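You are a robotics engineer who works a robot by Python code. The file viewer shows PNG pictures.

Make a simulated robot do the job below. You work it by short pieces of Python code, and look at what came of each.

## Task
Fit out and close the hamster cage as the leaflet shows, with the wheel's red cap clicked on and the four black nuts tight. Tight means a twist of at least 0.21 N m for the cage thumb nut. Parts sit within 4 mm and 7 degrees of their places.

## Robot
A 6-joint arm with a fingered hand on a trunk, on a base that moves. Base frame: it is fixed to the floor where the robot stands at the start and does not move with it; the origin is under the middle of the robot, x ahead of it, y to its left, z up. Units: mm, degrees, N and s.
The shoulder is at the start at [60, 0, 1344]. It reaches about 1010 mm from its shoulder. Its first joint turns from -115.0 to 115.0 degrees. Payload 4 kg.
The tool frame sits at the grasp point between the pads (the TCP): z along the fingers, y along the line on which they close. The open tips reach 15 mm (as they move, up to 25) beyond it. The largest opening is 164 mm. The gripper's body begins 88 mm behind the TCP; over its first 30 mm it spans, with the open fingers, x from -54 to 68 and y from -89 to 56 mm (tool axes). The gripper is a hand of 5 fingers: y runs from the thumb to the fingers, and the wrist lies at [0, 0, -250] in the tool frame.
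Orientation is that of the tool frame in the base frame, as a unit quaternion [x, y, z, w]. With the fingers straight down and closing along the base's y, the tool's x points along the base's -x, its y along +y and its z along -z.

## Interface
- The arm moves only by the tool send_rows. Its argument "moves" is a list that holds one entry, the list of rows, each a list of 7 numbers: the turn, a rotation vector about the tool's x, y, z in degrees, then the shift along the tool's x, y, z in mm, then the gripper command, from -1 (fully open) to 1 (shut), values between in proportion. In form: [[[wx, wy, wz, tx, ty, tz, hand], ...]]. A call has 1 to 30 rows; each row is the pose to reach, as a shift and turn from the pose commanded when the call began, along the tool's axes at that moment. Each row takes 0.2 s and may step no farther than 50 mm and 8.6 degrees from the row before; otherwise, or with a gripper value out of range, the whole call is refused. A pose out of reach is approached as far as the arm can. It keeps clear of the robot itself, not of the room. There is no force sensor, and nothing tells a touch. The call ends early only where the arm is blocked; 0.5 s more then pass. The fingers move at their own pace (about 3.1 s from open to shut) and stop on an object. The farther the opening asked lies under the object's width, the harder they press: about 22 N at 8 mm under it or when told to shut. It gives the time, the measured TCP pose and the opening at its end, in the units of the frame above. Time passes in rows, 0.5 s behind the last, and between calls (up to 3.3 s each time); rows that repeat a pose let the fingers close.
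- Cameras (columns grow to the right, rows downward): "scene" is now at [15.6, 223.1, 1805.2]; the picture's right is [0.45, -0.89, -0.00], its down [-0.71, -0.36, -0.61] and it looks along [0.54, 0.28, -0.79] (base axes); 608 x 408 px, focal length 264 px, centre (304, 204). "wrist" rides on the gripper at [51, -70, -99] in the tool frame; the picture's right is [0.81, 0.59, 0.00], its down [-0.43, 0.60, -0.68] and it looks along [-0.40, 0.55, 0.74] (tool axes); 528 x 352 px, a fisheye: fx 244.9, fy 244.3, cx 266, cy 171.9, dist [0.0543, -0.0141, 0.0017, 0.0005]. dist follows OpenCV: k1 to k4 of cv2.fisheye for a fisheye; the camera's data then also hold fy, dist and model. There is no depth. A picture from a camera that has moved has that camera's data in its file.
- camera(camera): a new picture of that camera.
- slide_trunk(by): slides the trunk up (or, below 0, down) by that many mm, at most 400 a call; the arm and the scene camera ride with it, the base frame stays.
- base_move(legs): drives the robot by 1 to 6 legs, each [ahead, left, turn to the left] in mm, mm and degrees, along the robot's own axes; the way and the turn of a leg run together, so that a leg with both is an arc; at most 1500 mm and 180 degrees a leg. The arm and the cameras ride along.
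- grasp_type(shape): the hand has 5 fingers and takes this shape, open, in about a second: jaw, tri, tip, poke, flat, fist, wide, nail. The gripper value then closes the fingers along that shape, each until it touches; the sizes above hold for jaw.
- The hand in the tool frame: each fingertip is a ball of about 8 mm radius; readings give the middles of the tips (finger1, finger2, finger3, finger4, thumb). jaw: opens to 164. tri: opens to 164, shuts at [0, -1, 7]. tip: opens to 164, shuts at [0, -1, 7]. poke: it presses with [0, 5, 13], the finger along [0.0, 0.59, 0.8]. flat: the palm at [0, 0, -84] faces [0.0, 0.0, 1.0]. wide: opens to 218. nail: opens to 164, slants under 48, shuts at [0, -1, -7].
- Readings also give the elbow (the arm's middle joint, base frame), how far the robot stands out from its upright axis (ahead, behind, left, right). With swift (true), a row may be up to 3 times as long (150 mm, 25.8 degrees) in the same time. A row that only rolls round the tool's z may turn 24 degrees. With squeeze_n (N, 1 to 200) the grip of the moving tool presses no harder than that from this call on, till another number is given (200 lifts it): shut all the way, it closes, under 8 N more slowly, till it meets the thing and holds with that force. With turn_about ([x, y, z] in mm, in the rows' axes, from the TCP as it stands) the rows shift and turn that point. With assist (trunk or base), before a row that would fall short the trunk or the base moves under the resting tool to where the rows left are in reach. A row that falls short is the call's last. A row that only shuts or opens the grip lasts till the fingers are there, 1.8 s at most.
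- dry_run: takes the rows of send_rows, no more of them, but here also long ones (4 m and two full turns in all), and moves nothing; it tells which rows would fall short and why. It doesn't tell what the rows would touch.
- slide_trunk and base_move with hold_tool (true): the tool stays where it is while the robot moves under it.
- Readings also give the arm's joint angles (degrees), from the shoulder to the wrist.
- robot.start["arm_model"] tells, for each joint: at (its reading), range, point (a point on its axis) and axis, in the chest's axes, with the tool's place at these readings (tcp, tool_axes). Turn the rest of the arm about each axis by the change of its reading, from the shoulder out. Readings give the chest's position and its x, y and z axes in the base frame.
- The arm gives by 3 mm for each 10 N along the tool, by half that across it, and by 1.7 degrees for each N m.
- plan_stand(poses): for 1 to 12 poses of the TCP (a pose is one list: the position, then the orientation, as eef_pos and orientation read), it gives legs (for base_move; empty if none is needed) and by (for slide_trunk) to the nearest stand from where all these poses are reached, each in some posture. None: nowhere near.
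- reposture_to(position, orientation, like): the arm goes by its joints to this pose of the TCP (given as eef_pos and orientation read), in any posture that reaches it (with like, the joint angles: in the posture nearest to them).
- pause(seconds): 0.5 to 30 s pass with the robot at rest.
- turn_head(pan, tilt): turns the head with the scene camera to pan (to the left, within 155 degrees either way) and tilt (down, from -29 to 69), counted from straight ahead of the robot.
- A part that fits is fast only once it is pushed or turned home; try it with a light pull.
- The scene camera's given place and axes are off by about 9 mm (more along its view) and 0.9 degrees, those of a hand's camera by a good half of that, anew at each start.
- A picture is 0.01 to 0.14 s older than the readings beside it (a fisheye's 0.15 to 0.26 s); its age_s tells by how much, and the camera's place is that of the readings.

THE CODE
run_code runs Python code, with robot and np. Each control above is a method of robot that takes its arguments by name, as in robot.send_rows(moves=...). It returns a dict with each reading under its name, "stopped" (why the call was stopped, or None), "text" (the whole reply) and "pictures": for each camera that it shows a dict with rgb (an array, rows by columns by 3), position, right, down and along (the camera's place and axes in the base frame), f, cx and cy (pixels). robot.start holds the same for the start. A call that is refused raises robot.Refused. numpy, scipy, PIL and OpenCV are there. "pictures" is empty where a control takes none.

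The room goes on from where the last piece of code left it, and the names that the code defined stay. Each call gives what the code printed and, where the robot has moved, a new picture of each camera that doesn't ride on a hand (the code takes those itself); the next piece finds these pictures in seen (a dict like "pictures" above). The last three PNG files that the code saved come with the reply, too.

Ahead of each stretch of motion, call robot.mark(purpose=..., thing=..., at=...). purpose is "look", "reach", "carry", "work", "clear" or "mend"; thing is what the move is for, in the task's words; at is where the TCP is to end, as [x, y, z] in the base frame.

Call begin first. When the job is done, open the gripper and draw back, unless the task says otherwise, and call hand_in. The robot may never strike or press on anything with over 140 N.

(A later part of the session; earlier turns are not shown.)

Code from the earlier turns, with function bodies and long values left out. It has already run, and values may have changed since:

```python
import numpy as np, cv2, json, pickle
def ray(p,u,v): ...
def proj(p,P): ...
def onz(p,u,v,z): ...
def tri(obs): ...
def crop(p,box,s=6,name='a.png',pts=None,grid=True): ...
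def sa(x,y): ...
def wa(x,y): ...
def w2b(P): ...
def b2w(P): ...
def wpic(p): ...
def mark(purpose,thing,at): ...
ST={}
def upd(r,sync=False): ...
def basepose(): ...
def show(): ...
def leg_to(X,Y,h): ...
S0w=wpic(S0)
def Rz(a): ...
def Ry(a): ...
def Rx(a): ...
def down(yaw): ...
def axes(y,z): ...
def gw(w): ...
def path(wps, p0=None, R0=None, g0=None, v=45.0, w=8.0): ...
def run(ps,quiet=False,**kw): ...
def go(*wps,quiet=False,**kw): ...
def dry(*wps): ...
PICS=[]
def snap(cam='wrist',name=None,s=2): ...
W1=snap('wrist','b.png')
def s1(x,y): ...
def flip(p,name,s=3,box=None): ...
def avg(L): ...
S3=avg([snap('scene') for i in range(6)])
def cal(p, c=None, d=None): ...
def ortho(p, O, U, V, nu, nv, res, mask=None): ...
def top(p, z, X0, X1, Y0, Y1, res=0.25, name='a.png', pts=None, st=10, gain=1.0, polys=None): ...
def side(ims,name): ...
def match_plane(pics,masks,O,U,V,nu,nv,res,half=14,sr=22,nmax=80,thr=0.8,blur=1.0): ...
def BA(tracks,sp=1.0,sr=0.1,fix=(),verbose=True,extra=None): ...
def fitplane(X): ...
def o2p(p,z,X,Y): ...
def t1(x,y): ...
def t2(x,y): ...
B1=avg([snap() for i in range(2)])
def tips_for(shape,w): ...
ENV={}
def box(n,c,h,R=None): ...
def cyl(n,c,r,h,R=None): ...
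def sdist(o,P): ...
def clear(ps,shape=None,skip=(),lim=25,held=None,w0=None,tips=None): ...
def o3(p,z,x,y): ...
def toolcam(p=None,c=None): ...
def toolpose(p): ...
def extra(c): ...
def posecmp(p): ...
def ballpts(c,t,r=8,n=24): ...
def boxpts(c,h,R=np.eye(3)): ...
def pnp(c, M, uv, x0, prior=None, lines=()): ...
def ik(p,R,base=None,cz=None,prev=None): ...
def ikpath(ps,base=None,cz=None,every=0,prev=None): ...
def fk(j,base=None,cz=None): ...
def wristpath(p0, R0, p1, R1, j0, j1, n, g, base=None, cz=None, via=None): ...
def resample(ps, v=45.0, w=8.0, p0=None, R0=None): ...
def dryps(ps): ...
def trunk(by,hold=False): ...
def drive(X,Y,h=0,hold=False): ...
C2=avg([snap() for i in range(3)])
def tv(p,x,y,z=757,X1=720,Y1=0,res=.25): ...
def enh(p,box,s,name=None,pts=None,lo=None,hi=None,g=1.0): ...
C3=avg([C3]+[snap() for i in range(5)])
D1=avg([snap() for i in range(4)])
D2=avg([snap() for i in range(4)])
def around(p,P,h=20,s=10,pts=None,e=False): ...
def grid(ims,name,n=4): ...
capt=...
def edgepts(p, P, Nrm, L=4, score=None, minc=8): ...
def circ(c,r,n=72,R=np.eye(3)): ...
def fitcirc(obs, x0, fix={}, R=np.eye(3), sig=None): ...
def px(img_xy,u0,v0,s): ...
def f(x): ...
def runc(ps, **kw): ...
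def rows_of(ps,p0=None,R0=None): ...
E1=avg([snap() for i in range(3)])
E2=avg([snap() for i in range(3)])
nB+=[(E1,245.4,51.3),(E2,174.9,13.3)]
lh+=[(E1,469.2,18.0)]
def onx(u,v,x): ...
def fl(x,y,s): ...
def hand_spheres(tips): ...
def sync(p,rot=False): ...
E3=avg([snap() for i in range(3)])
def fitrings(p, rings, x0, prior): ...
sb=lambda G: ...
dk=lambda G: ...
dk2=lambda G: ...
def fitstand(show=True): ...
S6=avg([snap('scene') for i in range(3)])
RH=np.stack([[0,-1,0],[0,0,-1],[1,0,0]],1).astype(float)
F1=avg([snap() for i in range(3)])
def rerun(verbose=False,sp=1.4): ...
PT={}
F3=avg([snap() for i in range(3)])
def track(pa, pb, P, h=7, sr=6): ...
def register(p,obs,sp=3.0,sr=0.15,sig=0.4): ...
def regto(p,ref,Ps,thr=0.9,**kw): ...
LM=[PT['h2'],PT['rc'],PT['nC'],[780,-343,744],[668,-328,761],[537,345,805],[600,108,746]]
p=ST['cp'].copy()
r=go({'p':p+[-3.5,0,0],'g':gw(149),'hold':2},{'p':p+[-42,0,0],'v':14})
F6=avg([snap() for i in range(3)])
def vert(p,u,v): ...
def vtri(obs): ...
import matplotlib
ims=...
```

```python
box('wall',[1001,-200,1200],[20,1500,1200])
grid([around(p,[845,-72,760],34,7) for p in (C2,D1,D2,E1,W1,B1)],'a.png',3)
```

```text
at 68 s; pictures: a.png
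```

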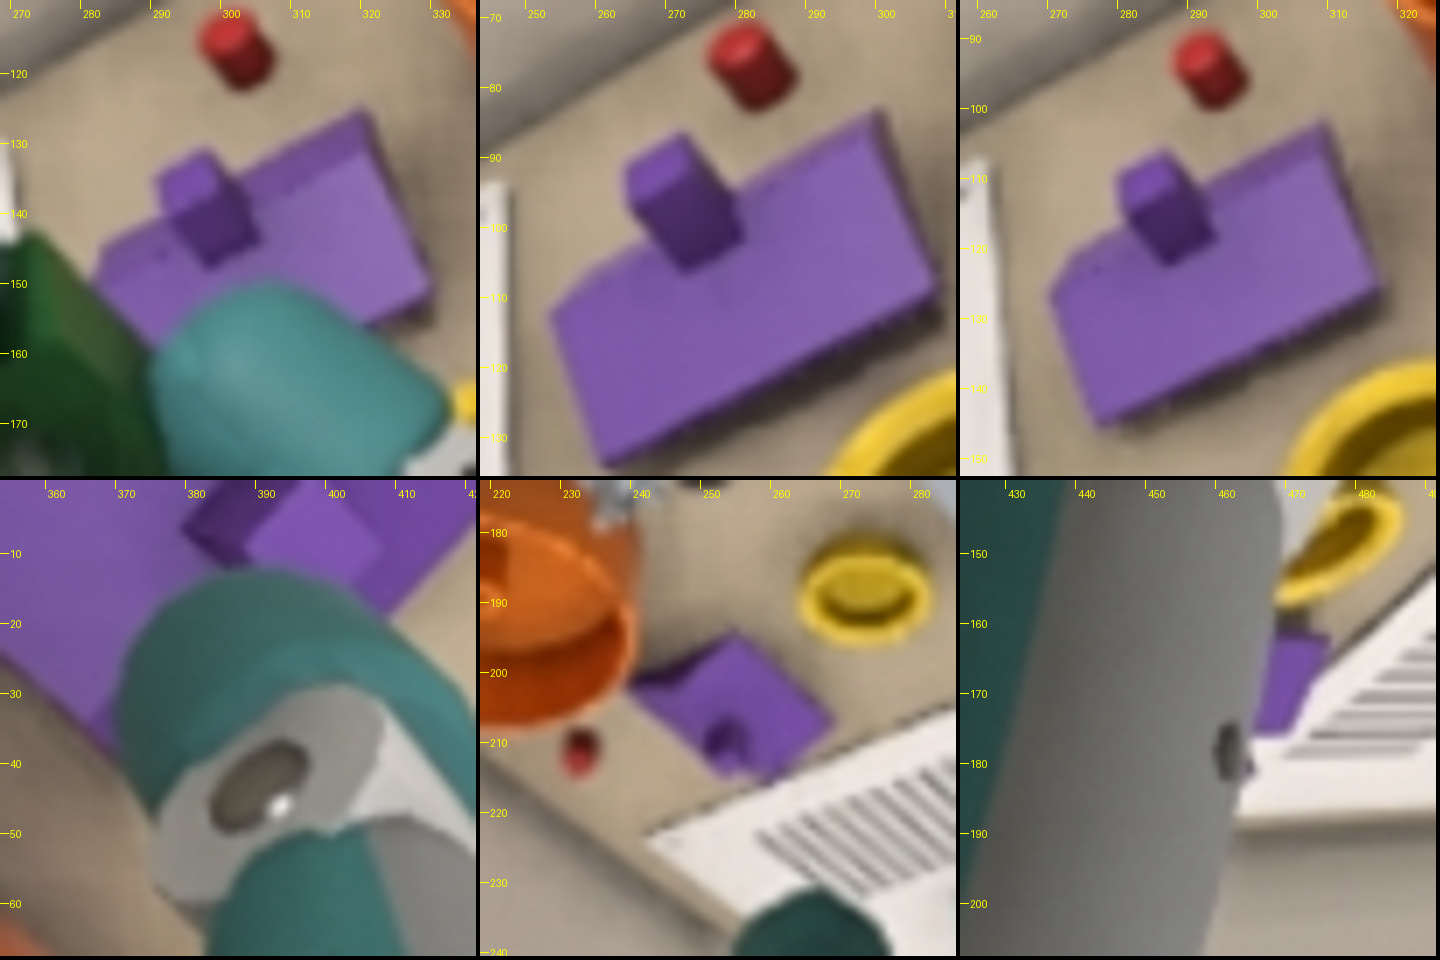

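```python
def T(*obs):
    X,e=tri([(cal(p),u,v) for p,u,v in obs]); print(np.round(X,1).tolist(),'err %.1f'%np.abs(e).max()); return X
print('knob top FR,BR,BL,FL; base FR')
T((C2,300.3,135.5),(D1,274.3,91.8),(D2,289.0,110.5),(E1,388.3,9.2))
T((C2,298,130.5),(D1,272.5,86),(D2,287,105.7))
T((C2,290.7,135),(D1,263.6,91.5),(D2,279.5,110),(E1,408,9))
T((C2,306,144.3),(D1,281.6,102),(D2,294.3,118.5),(E1,379.3,6.5))
print('eave FR,FL,BR, ridge R,L')
T((C2,330.3,150.5),(D1,308.8,108.5),(D2,317.8,125.5),(W1,254.5,193.8))
T((D1,261,134.5),(D2,277.5,145.8),(W1,269.3,206.8))
T((C2,320.5,124.7),(D1,300.6,82.6),(D2,309.8,101.7),(W1,239.5,202))
T((C2,321,130.8),(D1,299.5,86.5),(D2,309.7,106),(W1,247,202.3))
T((D1,253.2,112.3),(D2,270,126.3),(C2,281.3,149.5))
```

```text
knob top FR,BR,BL,FL; base FR
[837.0, -79.7, 784.9] err 0.7
[850.1, -78.8, 786.2] err 0.1
[851.2, -63.4, 784.8] err 0.4
[836.4, -78.9, 764.0] err 0.3
eave FR,FL,BR, ridge R,L
[813.1, -111.0, 747.9] err 0.5
[809.4, -32.4, 749.3] err 0.4
[873.2, -111.2, 753.4] err 0.3
[840.5, -112.2, 770.0] err 0.5
[854.7, -28.5, 760.8] err 1.2
at 68 s; pictures: none, as the robot has not moved
```

```python
box('roofknob',[844,-71.5,774],[7.5,8,11.5]); box('roof',[842.5,-71,746],[32,40.5,5]); box('roof2',[842.5,-71,748],[14,40.5,14],Ry(45)); box('lid',[827,166,743],[120,170,2]); box('handle',[832,165,755],[7,35,12])
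CAP=np.array([927.8,-81.3]); cyl('cap',[*CAP,748.5],8.8,7.5)
def score(x,det=False):
    tx,ty,yaw,dx,dy,r=x; R=Ry(-ty)@Rx(tx)@down(yaw); S,N=hand_spheres(tips_for('tip',2*r-16)); P=S[:,:3]@R.T
    tipz=(tips_for('tip',20)[[1,2,4]]@R.T)[:,2].min(); p=np.array([CAP[0]-dx,CAP[1]+dy,741+9.3-tipz]); P=P+p
    o={n:(sdist(ENV[n],P)-S[:,3]) for n in('wall','roofknob','roof','roof2','cap','lid')}
    if det: print(p,{n:(round(v.min(),1),N[v.argmin()]) for n,v in o.items()}); return p,R
    return -min(v.min()+(1.0 if n=='cap' else 0) for n,v in o.items())+max(0,np.hypot(tx,ty)-TILT)*3+0.05*np.hypot(dx,dy)
from scipy.optimize import differential_evolution
for TILT in (4,7,10):
    s=differential_evolution(score,[(-10,10),(0,10),(-30,30),(0,16),(-12,12),(21,36)],seed=1,maxiter=60,popsize=12,tol=1e-3,polish=False); print(TILT,np.round(s.x,1).tolist(),-s.fun); score(s.x,True)
```

```text
4 [3.2, 2.5, -0.2, 7.7, -0.4, 25.4] 2.944283539352768
[920.1 -81.7 758.1] {'wall': (np.float64(3.3), 'f2p'), 'roofknob': (np.float64(3.3), 'f5p'), 'roof': (np.float64(6.6), 'f5t'), 'roof2': (np.float64(17.9), 'f5t'), 'cap': (np.float64(2.4), 'f2t'), 'lid': (np.float64(16.8), 'f1t')}
7 [2.2, 6.5, 7.2, 9.3, -1.5, 26.8] 3.160224923672925
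[918.5 -82.8 759.4] {'wall': (np.float64(3.6), 'f3p'), 'roofknob': (np.float64(3.6), 'f5m'), 'roof': (np.float64(3.9), 'f5t'), 'roof2': (np.float64(14.9), 'f5t'), 'cap': (np.float64(2.7), 'f2t'), 'lid': (np.float64(12.0), 'f1t')}
10 [3.2, 9.4, 8.4, 8.2, -1.5, 26.5] 3.9423757221255418
[919.6 -82.8 760.3] {'wall': (np.float64(4.4), 'f3p'), 'roofknob': (np.float64(4.4), 'f5p'), 'roof': (np.float64(4.4), 'f5t'), 'roof2': (np.float64(14.1), 'f5m'), 'cap': (np.float64(3.4), 'f2t'), 'lid': (np.float64(11.8), 'f1t')}
at 68 s; pictures: none, as the robot has not moved
```

```python
cyl('wheel',[623,-107.7,842],68,25,Ry(90))
Rc=Ry(-2.5)@Rx(3.2)@down(0); pc=np.array([920.1,-81.7,758.1])
mark('reach','red cap',pc)
ps=path([{'p':[568,-111,930],'v':35}]); clear(ps); r=runc(ps)
r=upd(robot.grasp_type(shape='tip')); ST['g']=gw(36)
p0=ST['cp'];R0=ST['cR']; p1=np.array([560,-125,975.])
j0,_=ik(p0,R0); j1,_=ik(p1,Rc,prev=[0,0,0,0,60,0]); print(j0,j1)
ps=resample(wristpath(p0,R0,p1,Rc,j0,j1,100,gw(36),via=[548,-150,1010]),v=40,w=8); b=clear(ps,lim=40,w0=164); J=ikpath(ps)
assert min([v[0] for v in b.values()]+[30])>4
r=runc(ps)
clear(path([{'p':p1+[296,16,0],'v':10}]),lim=40)
```

```text
rows 3 clear: [('pFL', (6.8, 'palm', 0)), ('wheel', (8.3, 'f2t', 0)), ('pFL2', (14.7, 'f4p', 1))]
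t 68.9 p [ 564.4 -113.5  932.3] cmd [ 568. -111.  930.] rot err [-0.1 -0.1 -0. ] w 149.4 J [-24.7, 35.0, 0.0, 122.3, -152.4, 69.8, -10.2] base [-131.2 -296.5    1.1] chest z 1022.9 stopped None
[ -24.2   35.8  121.3 -152.8   69.4  -10.3] [-13.   36.1  68.1   2.6  72.6  13.3]
rows 23 clear: [('pFL', (6.9, 'palm', 1)), ('wheel', (10.5, 'f3t', 1)), ('pFL2', (14.7, 'palm', 1))]
margin [ 78.   48.2  26.3  19.9   8.4 158.7] max step [2.1 1.2 3.2 8.4 0.2 1.3] last [-13.   36.1  68.1   2.6  72.6  13.3]
t 75.6 p [ 557.3 -127.1  975.3] cmd [ 560. -125.  975.] rot err [ 0.1 -0.2 -0. ] w 35.6 J [-13.3, 34.3, 0.0, 70.7, 2.8, 71.5, 13.4] base [-131.1 -296.4    1.1] chest z 1022.9 stopped None
rows 30 clear: []
at 76 s; pictures: scene
```

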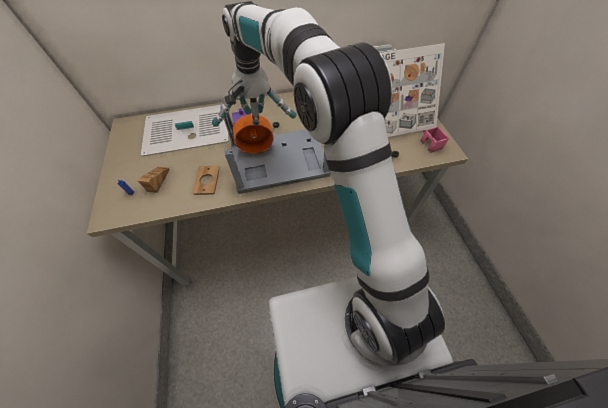

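```python
G1=avg([snap() for i in range(3)]); flip(G1,'b.png',2.5)
drive(165,-283,1.1)
ps=path([{'p':[900,-84,880],'R':Rc,'v':35},{'p':pc+[-4,0,42],'v':25}]); b=clear(ps); ikpath(ps)
r=runc(ps); print(r['fingertips'])
G2=avg([snap() for i in range(3)]); flip(G2,'a.png',2.5); posecmp(G2)
top(G2,756,890,985,-125,-40,0.1,'c.png',st=5)
```

```text
wrist pic 100
wrist pic 101
wrist pic 102
t 78.1 p [ 851.7 -114.7  975.4] cmd [ 851.7 -114.7  975.4] rot err [0. 0. 0.] w 35.6 J [-13.3, 34.0, 0.0, 70.9, 2.7, 71.4, 13.4] base [ 170.  -287.3    1. ] chest z 1023.9 stopped None
rows 8 clear: [('wall', (7.1, 'f3p', 7))]
margin [ 97.1  55.6  54.9 161.3  11.3 157.1] max step [0.4 4.1 3.5 0.  1.5 0.3] last [-14.7  57.5  56.9   2.7  62.3  14.5]
t 80.7 p [916.2 -81.7 801.6] cmd [916.1 -81.7 800.1] rot err [ 0.1 -0.  -0. ] w 35.6 J [-14.6, 57.0, 0.0, 57.1, 2.8, 62.5, 14.3] base [ 170.1 -287.2    1. ] chest z 1023.9 stopped None
[[113.2, -37.3, -11.5], [15.4, 20.9, 7.0], [-15.2, 20.7, 7.4], [-110.2, -36.6, -9.0], [-0.1, -26.3, 7.0]]
wrist pic 103
wrist pic 104
wrist pic 105
103 true [917.2 -84.4 801.8] -cmd [ 1.1 -2.7  1.7] -read [ 1.  -2.7  0.2] rot-cmd [ 0.  -0.1  0. ]
at 81 s; pictures: scene, b.png, a.png, c.png
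```

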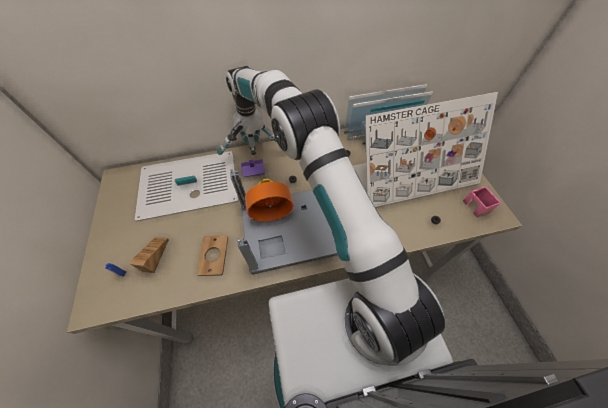

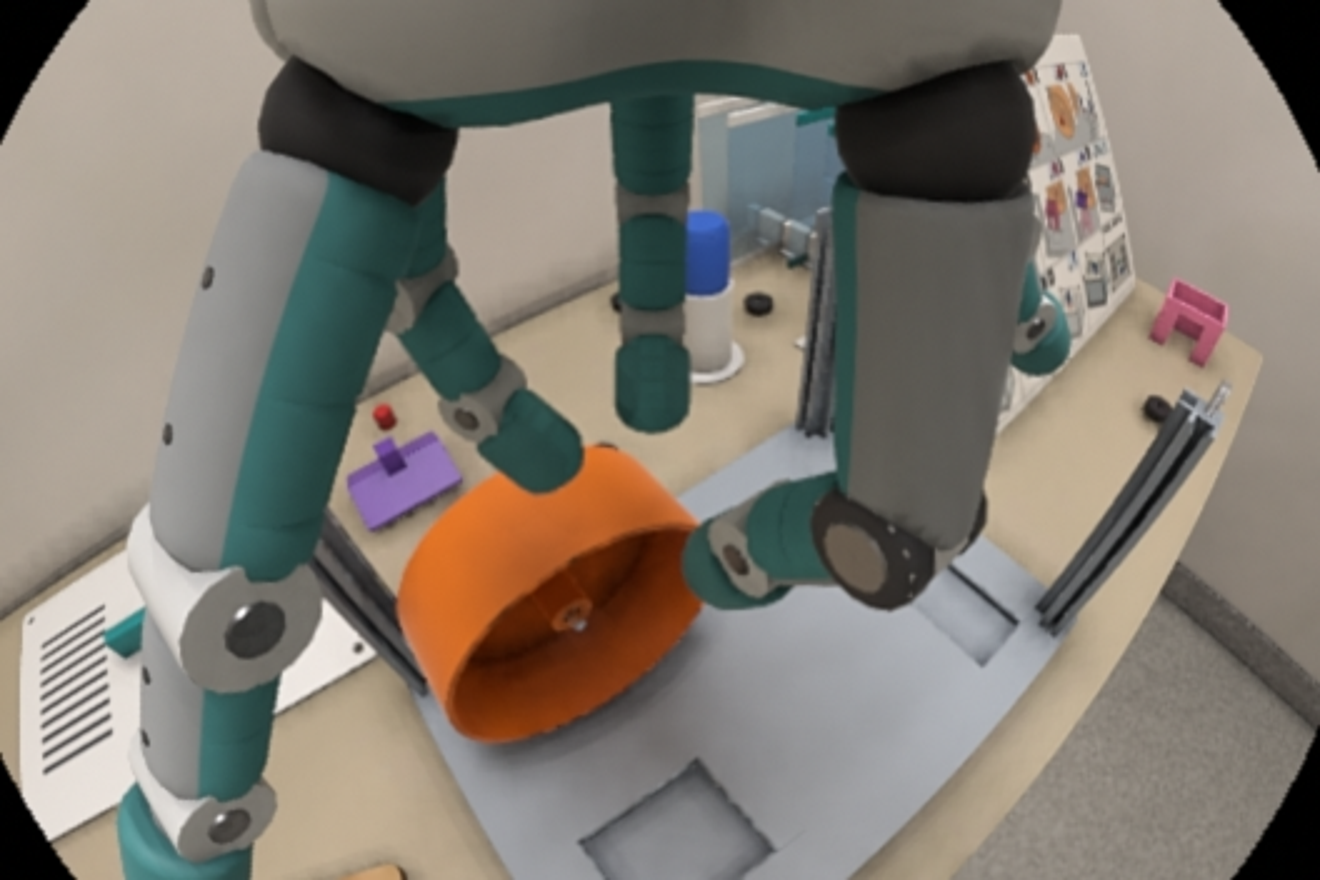

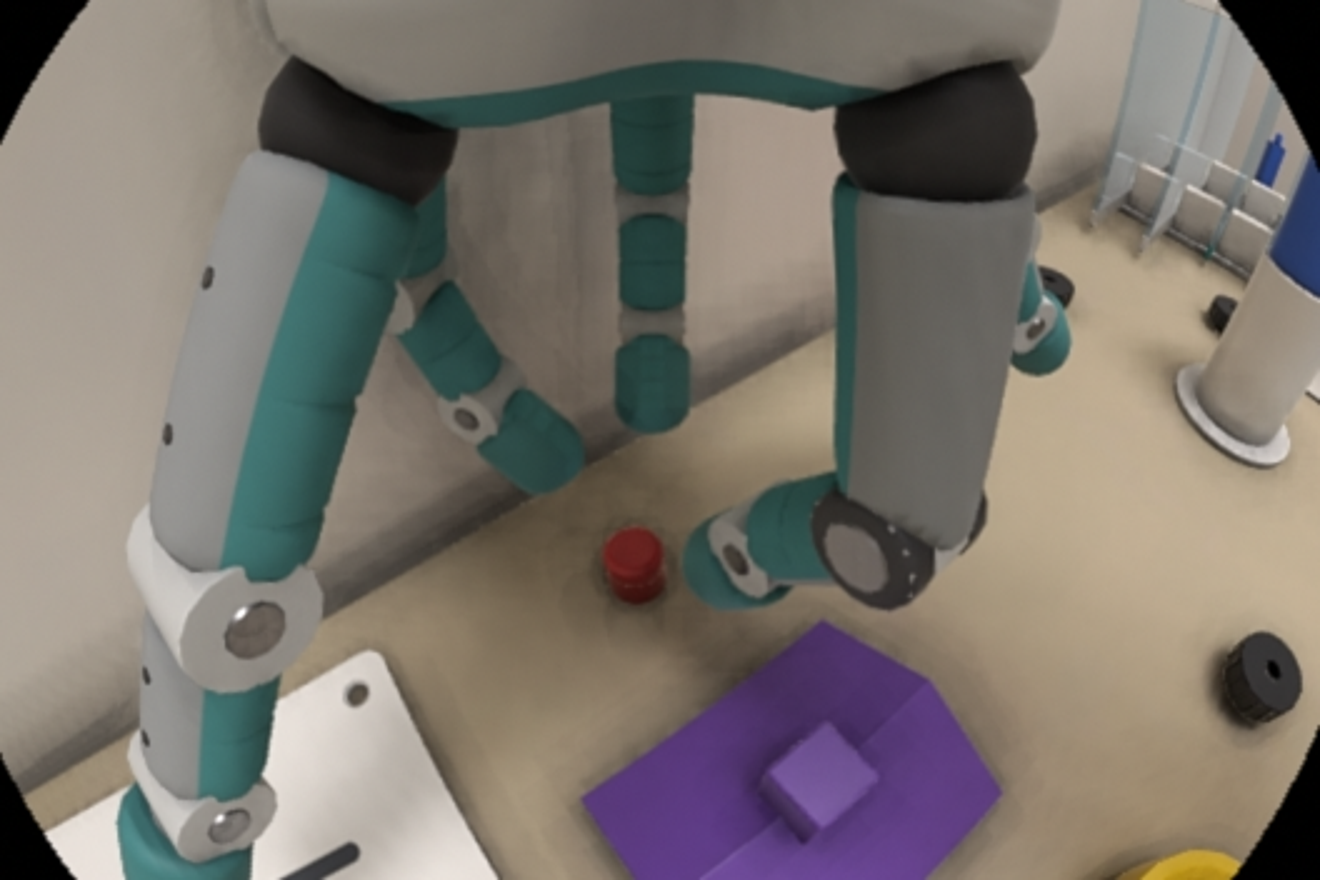

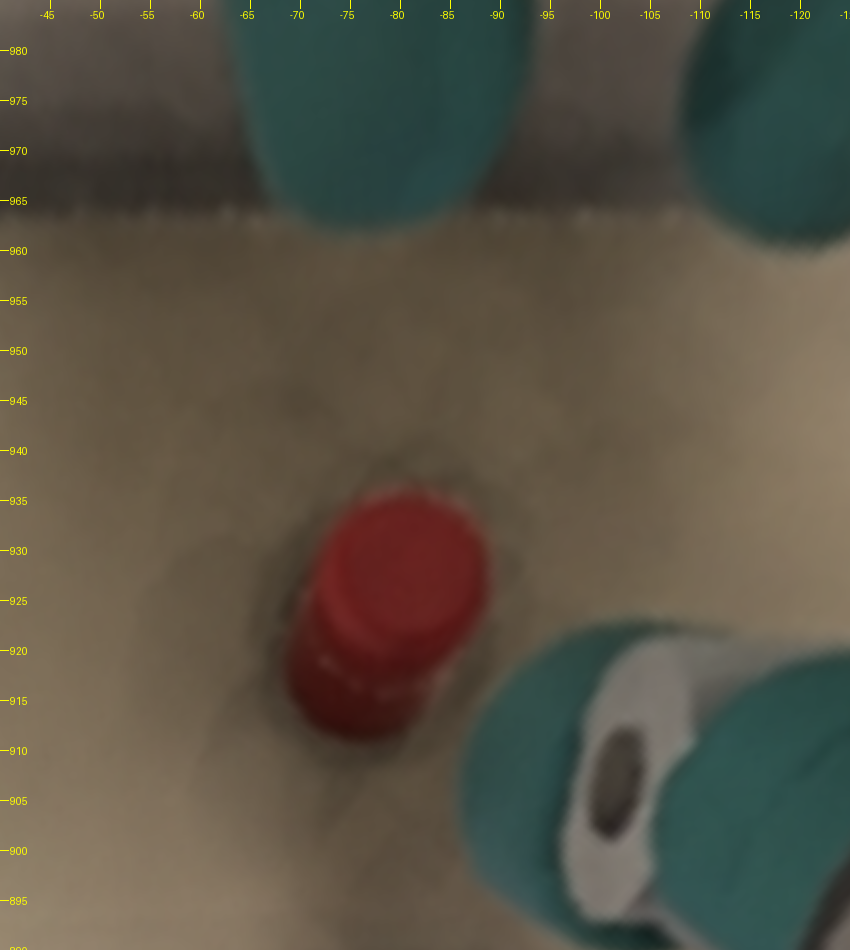

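```python
grid([around(G2,PT['lh'],14,13),around(G2,PT['nB'],14,13),around(G2,[928,-81,749],18,10),crop(G2,(0,265,40,305),9,None)],'a.png')
```

```text
at 81 s; pictures: a.png
```

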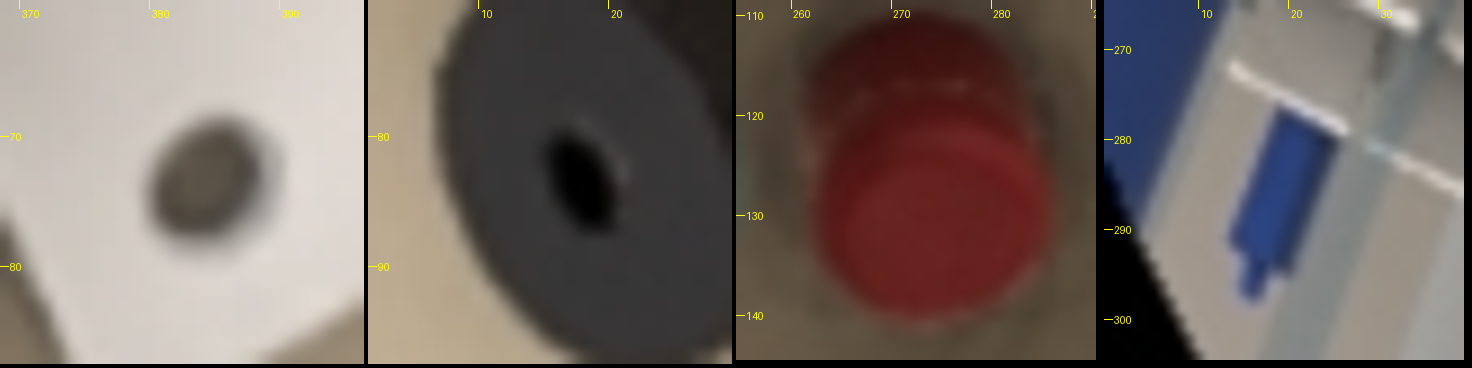

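```python
lh+=[(G2,385.0,73.8)]; nB+=[(G2,18.4,83.0)]; capt+=[(G2,274.3,131.5)]
rerun(); posecmp(G2)
q=cal(G2); zt=741.3
print('top',onz(q,274.3,131.8,756),'bottom edge',onz(q,271.5,109.8,zt)); print('post2',[onz(q,15.7,297.8,z) for z in (810,815,820)])
crop(G2,(250,100,295,145),14,'a.png',pts=proj(q,np.vstack([circ([*PT['capt'][:2],755.5],8.5,16)[0],circ([*PT['capt'][:2],zt],8,16)[0]])))
```

```text
[-0.38, 0.2, -0.14, -0.71, -2.06, -5.88] {'h1': [628.6, -214.9, 760.3], 'h2': [629.1, -313.0, 760.5], 'rc': [590.8, -277.1, 760.6], 'hub': [873.6, -208.8, 771.9], 'capt': [927.3, -81.6, 755.1], 'nB': [759.2, -203.3, 754.5], 'lh': [940.4, 9.9, 744.7], 'nC': [923.9, -334.2, 755.2], 'sh1': [584.5, 80.7, 745.5]}
103 true [916.5 -85.2 801.6] -cmd [ 0.4 -3.5  1.5] -read [ 0.2 -3.5  0. ] rot-cmd [ 0. -0.  0.]
top [927.2 -81.7 756. ] bottom edge [918.5 -76.5 741.3]
post2 [array([ 864.6, -811.4,  810. ]), array([ 863.1, -769.9,  815. ]), array([ 861.6, -728.4,  820. ])]
at 81 s; pictures: a.png
```

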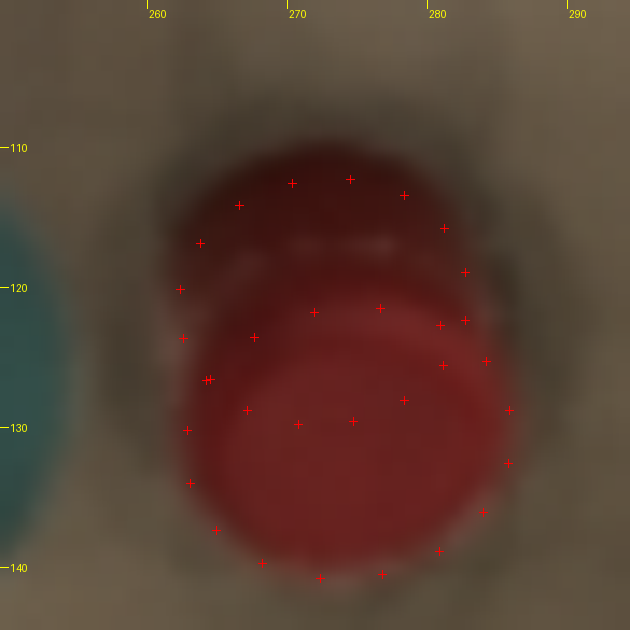

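```python
p=np.array([918.9,-78.6,756.3])
r=go({'p':p+[0,0,22],'v':15},{'p':p,'v':7}); 
G3=snap(); posecmp(G3); crop(G3,(190,90,350,240),5,'b.png')
r=go({'g':1.0,'n':3},squeeze_n=16); print(r['fingertips'])
G4=snap(); crop(G4,(190,90,350,240),5,'c.png')
```

```text
t 82.3 p [920.1 -78.3 757.6] cmd [918.9 -78.6 756.3] rot err [ 0.1 -0.  -0. ] w 35.6 J [-14.9, 61.3, 0.0, 55.7, 2.9, 59.5, 14.4] base [ 170.1 -287.2    1. ] chest z 1023.9 stopped None
wrist pic 106
106 true [920.4 -78.9 757.7] -cmd [ 1.5 -0.3  1.4] -read [ 0.3 -0.6  0.1] rot-cmd [0.  0.1 0. ]
t 84.4 p [920.1 -78.4 757.8] cmd [918.9 -78.6 756.3] rot err [ 0.1 -0.  -0. ] w 14.1 J [-14.9, 61.3, 0.0, 55.7, 2.9, 59.5, 14.4] base [ 170.1 -287.2    1. ] chest z 1023.9 stopped None
[[98.6, -32.2, 0.5], [9.2, 11.6, 6.4], [-8.6, 12.2, 5.5], [-95.2, -31.5, 2.2], [0.4, -13.5, 6.1]]
wrist pic 107
at 84 s; pictures: scene, b.png, c.png
```

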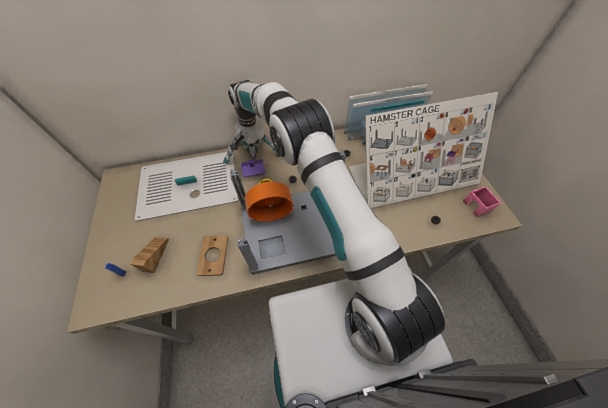

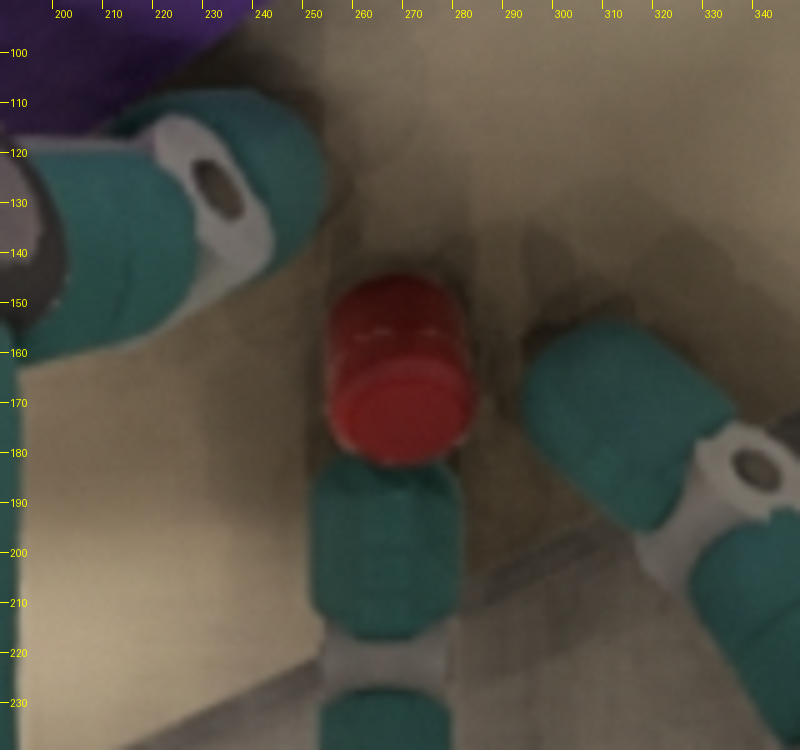

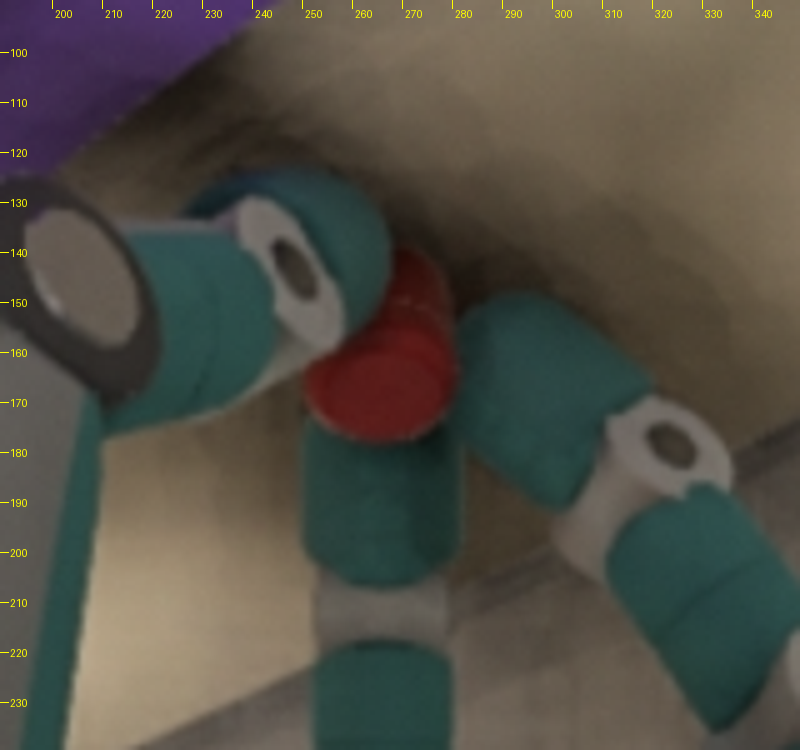

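```python
mark('carry','red cap',[595,-107.5,842])
ps=path([{'p':ST['cp']+[-2,0,30],'v':12},{'p':[880,-100,880],'v':35},{'p':[858,-113,975],'v':35}]); clear(ps,skip=('cap','table')); r=runc(ps); print(r['fingertips'])
G5=avg([snap() for i in range(3)]); crop(G5,(235,120,305,190),14,'c.png')
drive(-128,-297,1.1)
p0=ST['cp'];R0=ST['cR']; p1=np.array([562,-112,940.]); del ENV['cap']
j0,_=ik(p0,R0); j1,_=ik(p1,RH,prev=[0,0,0,-150,60,0])
dense=wristpath(p0,R0,p1,RH,j0,j1,100,1.0,via=[550,-150,1005])+path([{'p':[574,-108,850],'v':5}],p0=p1,R0=RH,g0=1.0)
ps=resample(dense,v=38,w=8); b=clear(ps,lim=30,tips=r['fingertips']); J=ikpath(ps)
```

```text
rows 9 clear: [('wall', (10.3, 'palm', 0)), ('roofknob', (11.9, 'f5p', 0)), ('roof', (22.0, 'f5t', 0))]
t 86.7 p [ 859.4 -113.6  976.9] cmd [ 858. -113.  975.] rot err [-0.1 -0.1 -0. ] w 5.1 J [-13.3, 35.5, 0.0, 68.5, 2.7, 72.6, 13.4] base [ 170.1 -287.2    1. ] chest z 1023.9 stopped None
[[110.1, -36.3, -9.3], [6.5, 8.2, 7.2], [-8.1, 8.6, 7.2], [-110.0, -36.7, -9.4], [-0.1, -9.8, 5.2]]
wrist pic 108
wrist pic 109
wrist pic 110
t 89.7 p [ 557.4 -121.8  977.2] cmd [ 557.4 -121.8  977.2] rot err [0. 0. 0.] w 0.0 J [-13.3, 35.6, 0.0, 68.3, 2.7, 72.7, 13.4] base [-131.6 -293.1    1.3] chest z 1022.7 stopped None
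rows 26 clear: [('pFL', (7.0, 'palm', 25)), ('wheel', (8.1, 'f2t', 25)), ('pFL2', (10.7, 'f4p', 24)), ('axle', (18.3, 'f3t', 25))]
margin [ 78.7  48.7  24.5   9.7   5.3 159.7] max step [2.  6.  3.3 8.4 2.9 1.6] last [ -23.6   48.4  115.8 -154.3   75.7   -6.8]
at 90 s; pictures: scene, c.png
```

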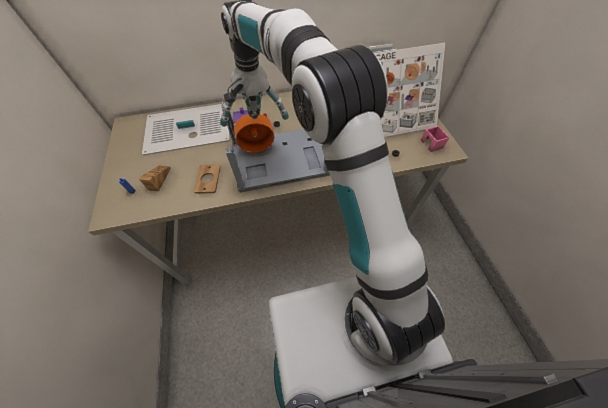

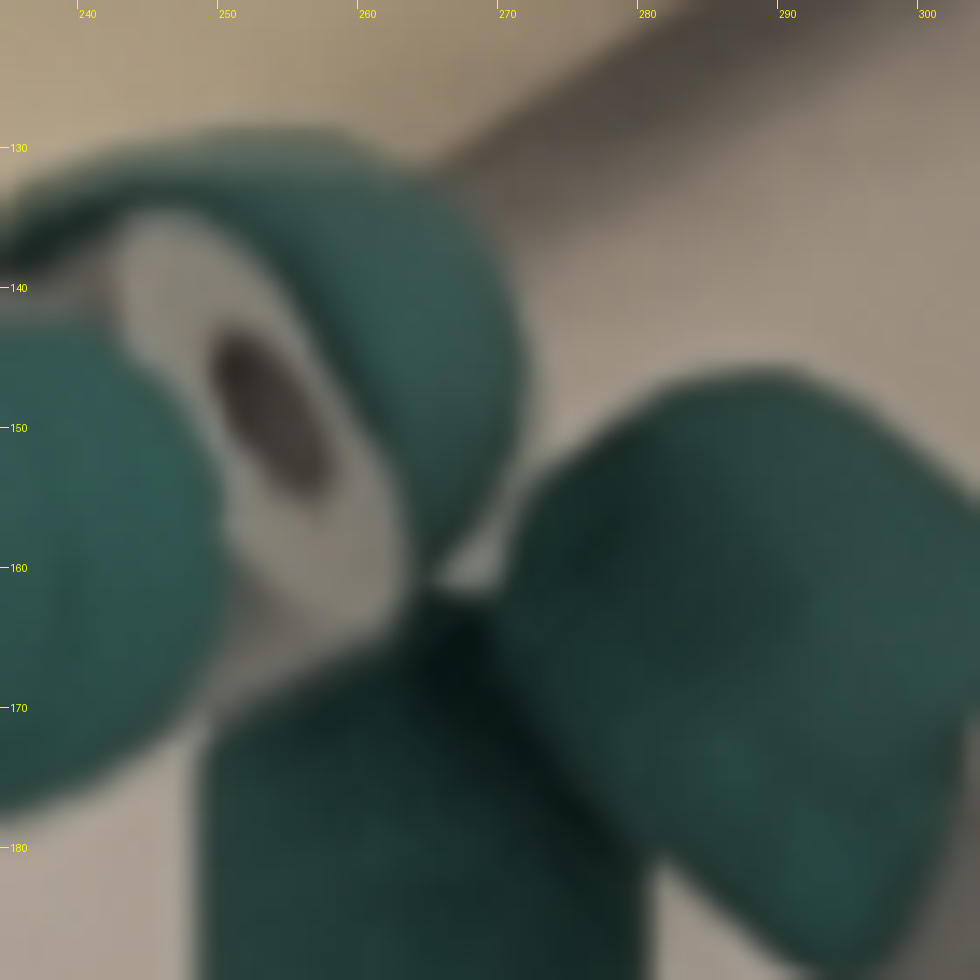

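```python
flip(G5,'a.png',2.8)
G6=avg([snap() for i in range(3)]); flip(G6,'b.png',2.8)
S7=avg([snap('scene') for i in range(4)]); crop(S7,(90,60,480,240),4,'c.png')
```

```text
wrist pic 111
wrist pic 112
wrist pic 113
scene pic 114
scene pic 115
scene pic 116
scene pic 117
at 90 s; pictures: a.png, b.png, c.png
```

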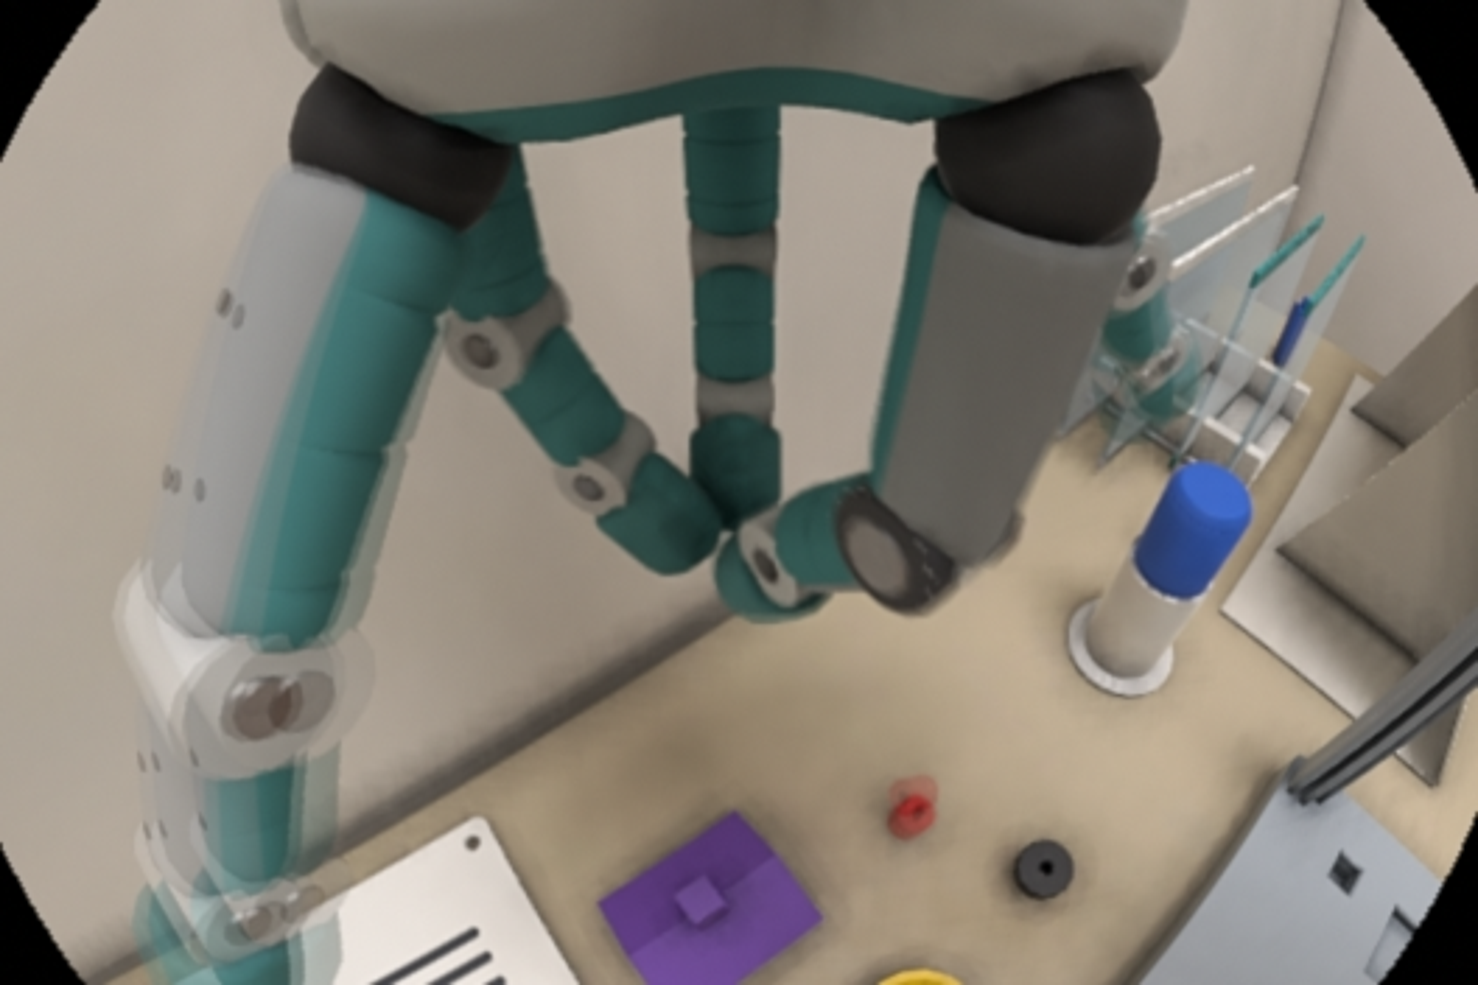

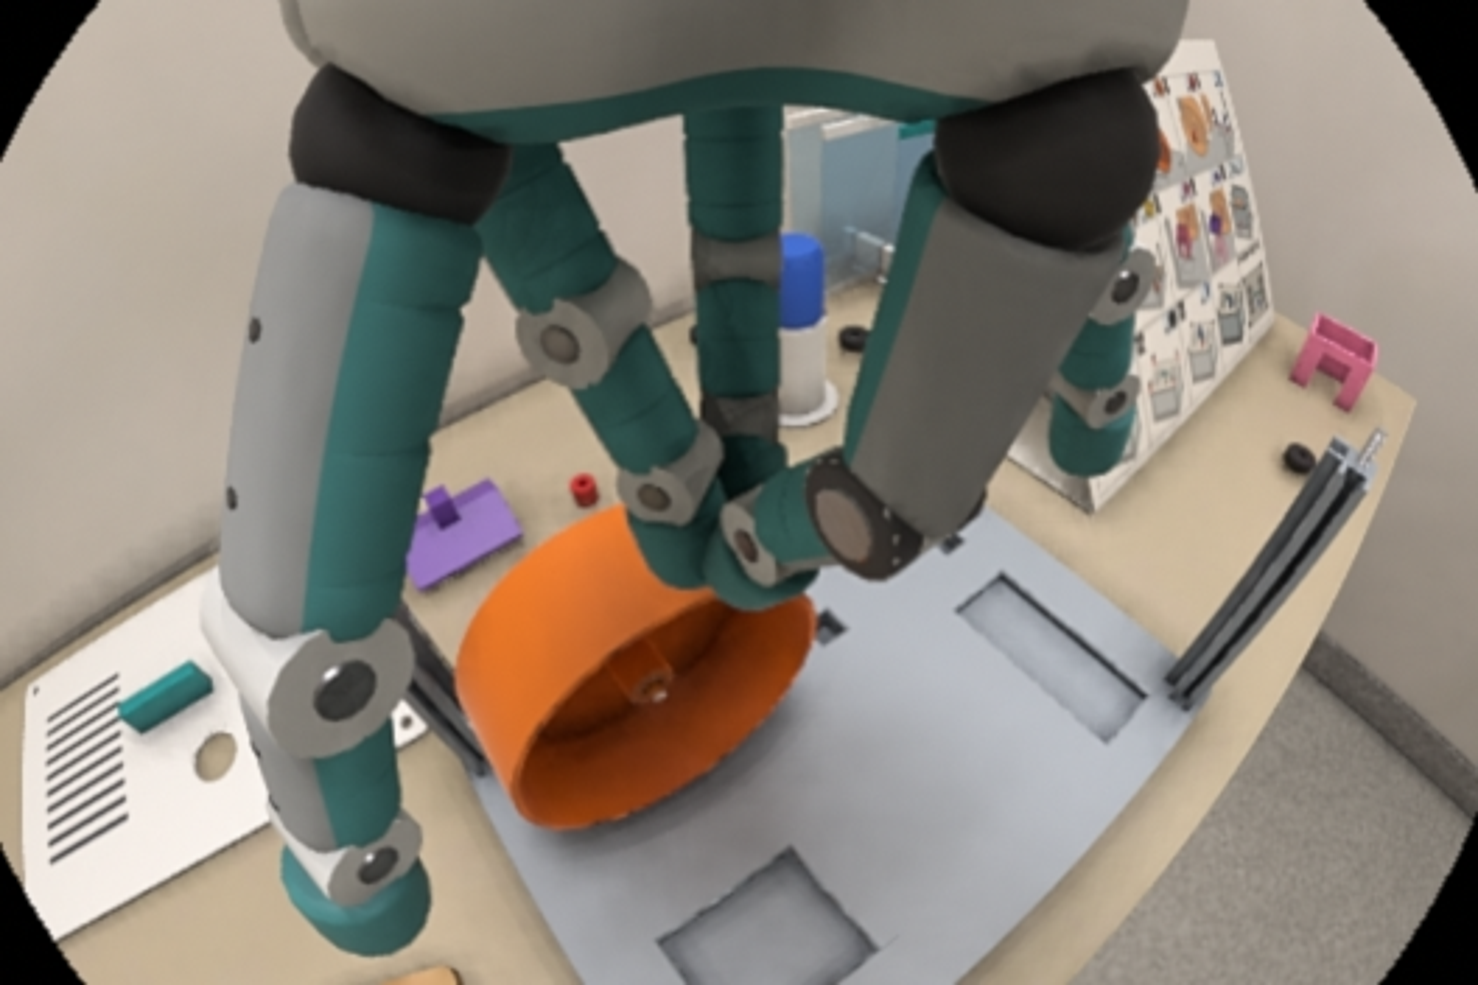

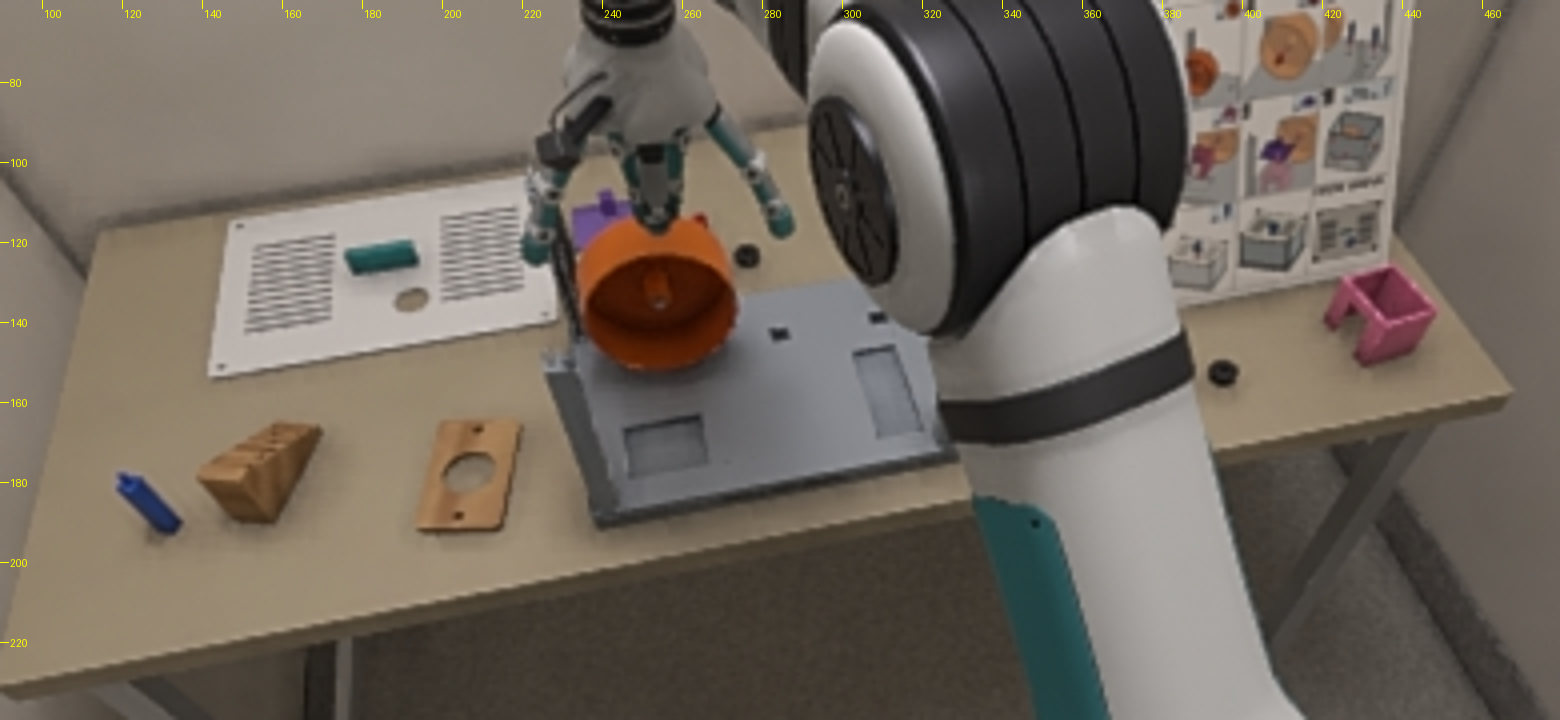

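```python
cp0=T((G6,*fl(583,482,2.8)),(PICS[110],*fl(912,806,2.8)))
mark('mend','red cap',[cp0[0],cp0[1],790])
r=upd(robot.grasp_type(shape='jaw')); ST['g']=gw(80)
drive(128,-297,1.1)
Rf=down(-45); u=np.array([np.cos(np.radians(-45)),np.sin(np.radians(-45)),0])
ph=np.array([cp0[0],cp0[1],795])+u*24
ps=path([{'p':ph,'R':Rf,'v':24}]); clear(ps,w0=164); ikpath(ps)
r=runc(ps); print(r['fingertips'])
H1=avg([snap() for i in range(3)]); flip(H1,'a.png',2.5); posecmp(H1)
```

```text
[824.0, -171.3, 756.3] err 2.7
t 93.2 p [ 814.6 -130.6  975.9] cmd [ 814.6 -130.6  975.9] rot err [0. 0. 0.] w 162.8 J [-13.3, 35.7, 0.0, 68.3, 2.7, 72.7, 13.4] base [ 123.7 -300.8    0.9] chest z 1023.0 stopped None
rows 8 clear: []
margin [ 99.4  55.3  67.2 161.8  10.4 117.4] max step [0.6 2.5 0.9 0.4 2.  5.2] last [-8.7 51.1 69.2  0.  59.7 54.6]
t 95.2 p [ 840.3 -187.9  795.1] cmd [ 841.  -188.3  795. ] rot err [-0.1 -0.2 -0. ] w 82.3 J [-8.9, 50.5, 0.0, 69.8, -0.1, 59.4, 55.0] base [ 123.7 -300.8    0.9] chest z 1023.1 stopped None
[[45.6, -14.8, 7.4], [28.1, 39.7, 7.8], [-27.7, 39.3, 6.5], [-46.4, -16.2, 7.2], [0.1, -49.2, 7.1]]
wrist pic 118
wrist pic 119
wrist pic 120
118 true [ 840.1 -188.2  796. ] -cmd [-1.   0.1  1. ] -read [-0.2 -0.2  0.9] rot-cmd [-0.1 -0.1 -0.2]
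at 95 s; pictures: scene, a.png
```

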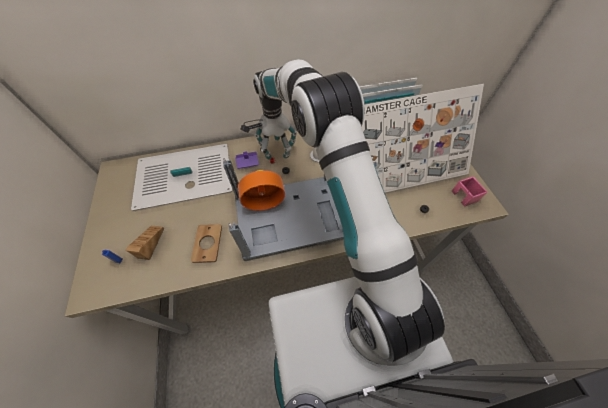

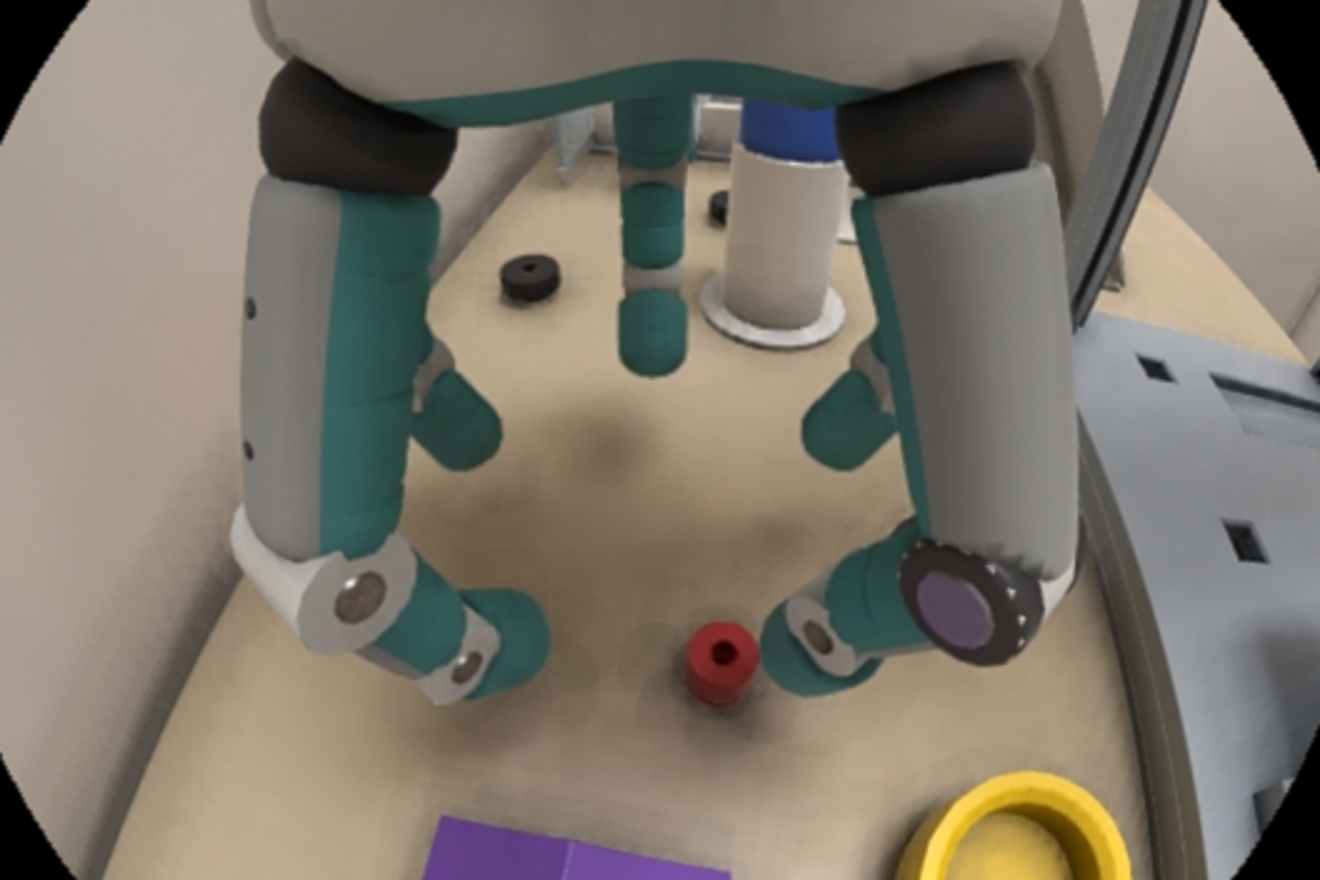

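```python
grid([around(H1,PT['nC'],14,13),around(H1,PT['h1'],14,13),around(H1,PT['h2'],14,13),around(H1,[823,-170,750],22,12),around(G6,[823,-170,750],12,16)],'a.png',3)
```

```text
at 95 s; pictures: a.png
```

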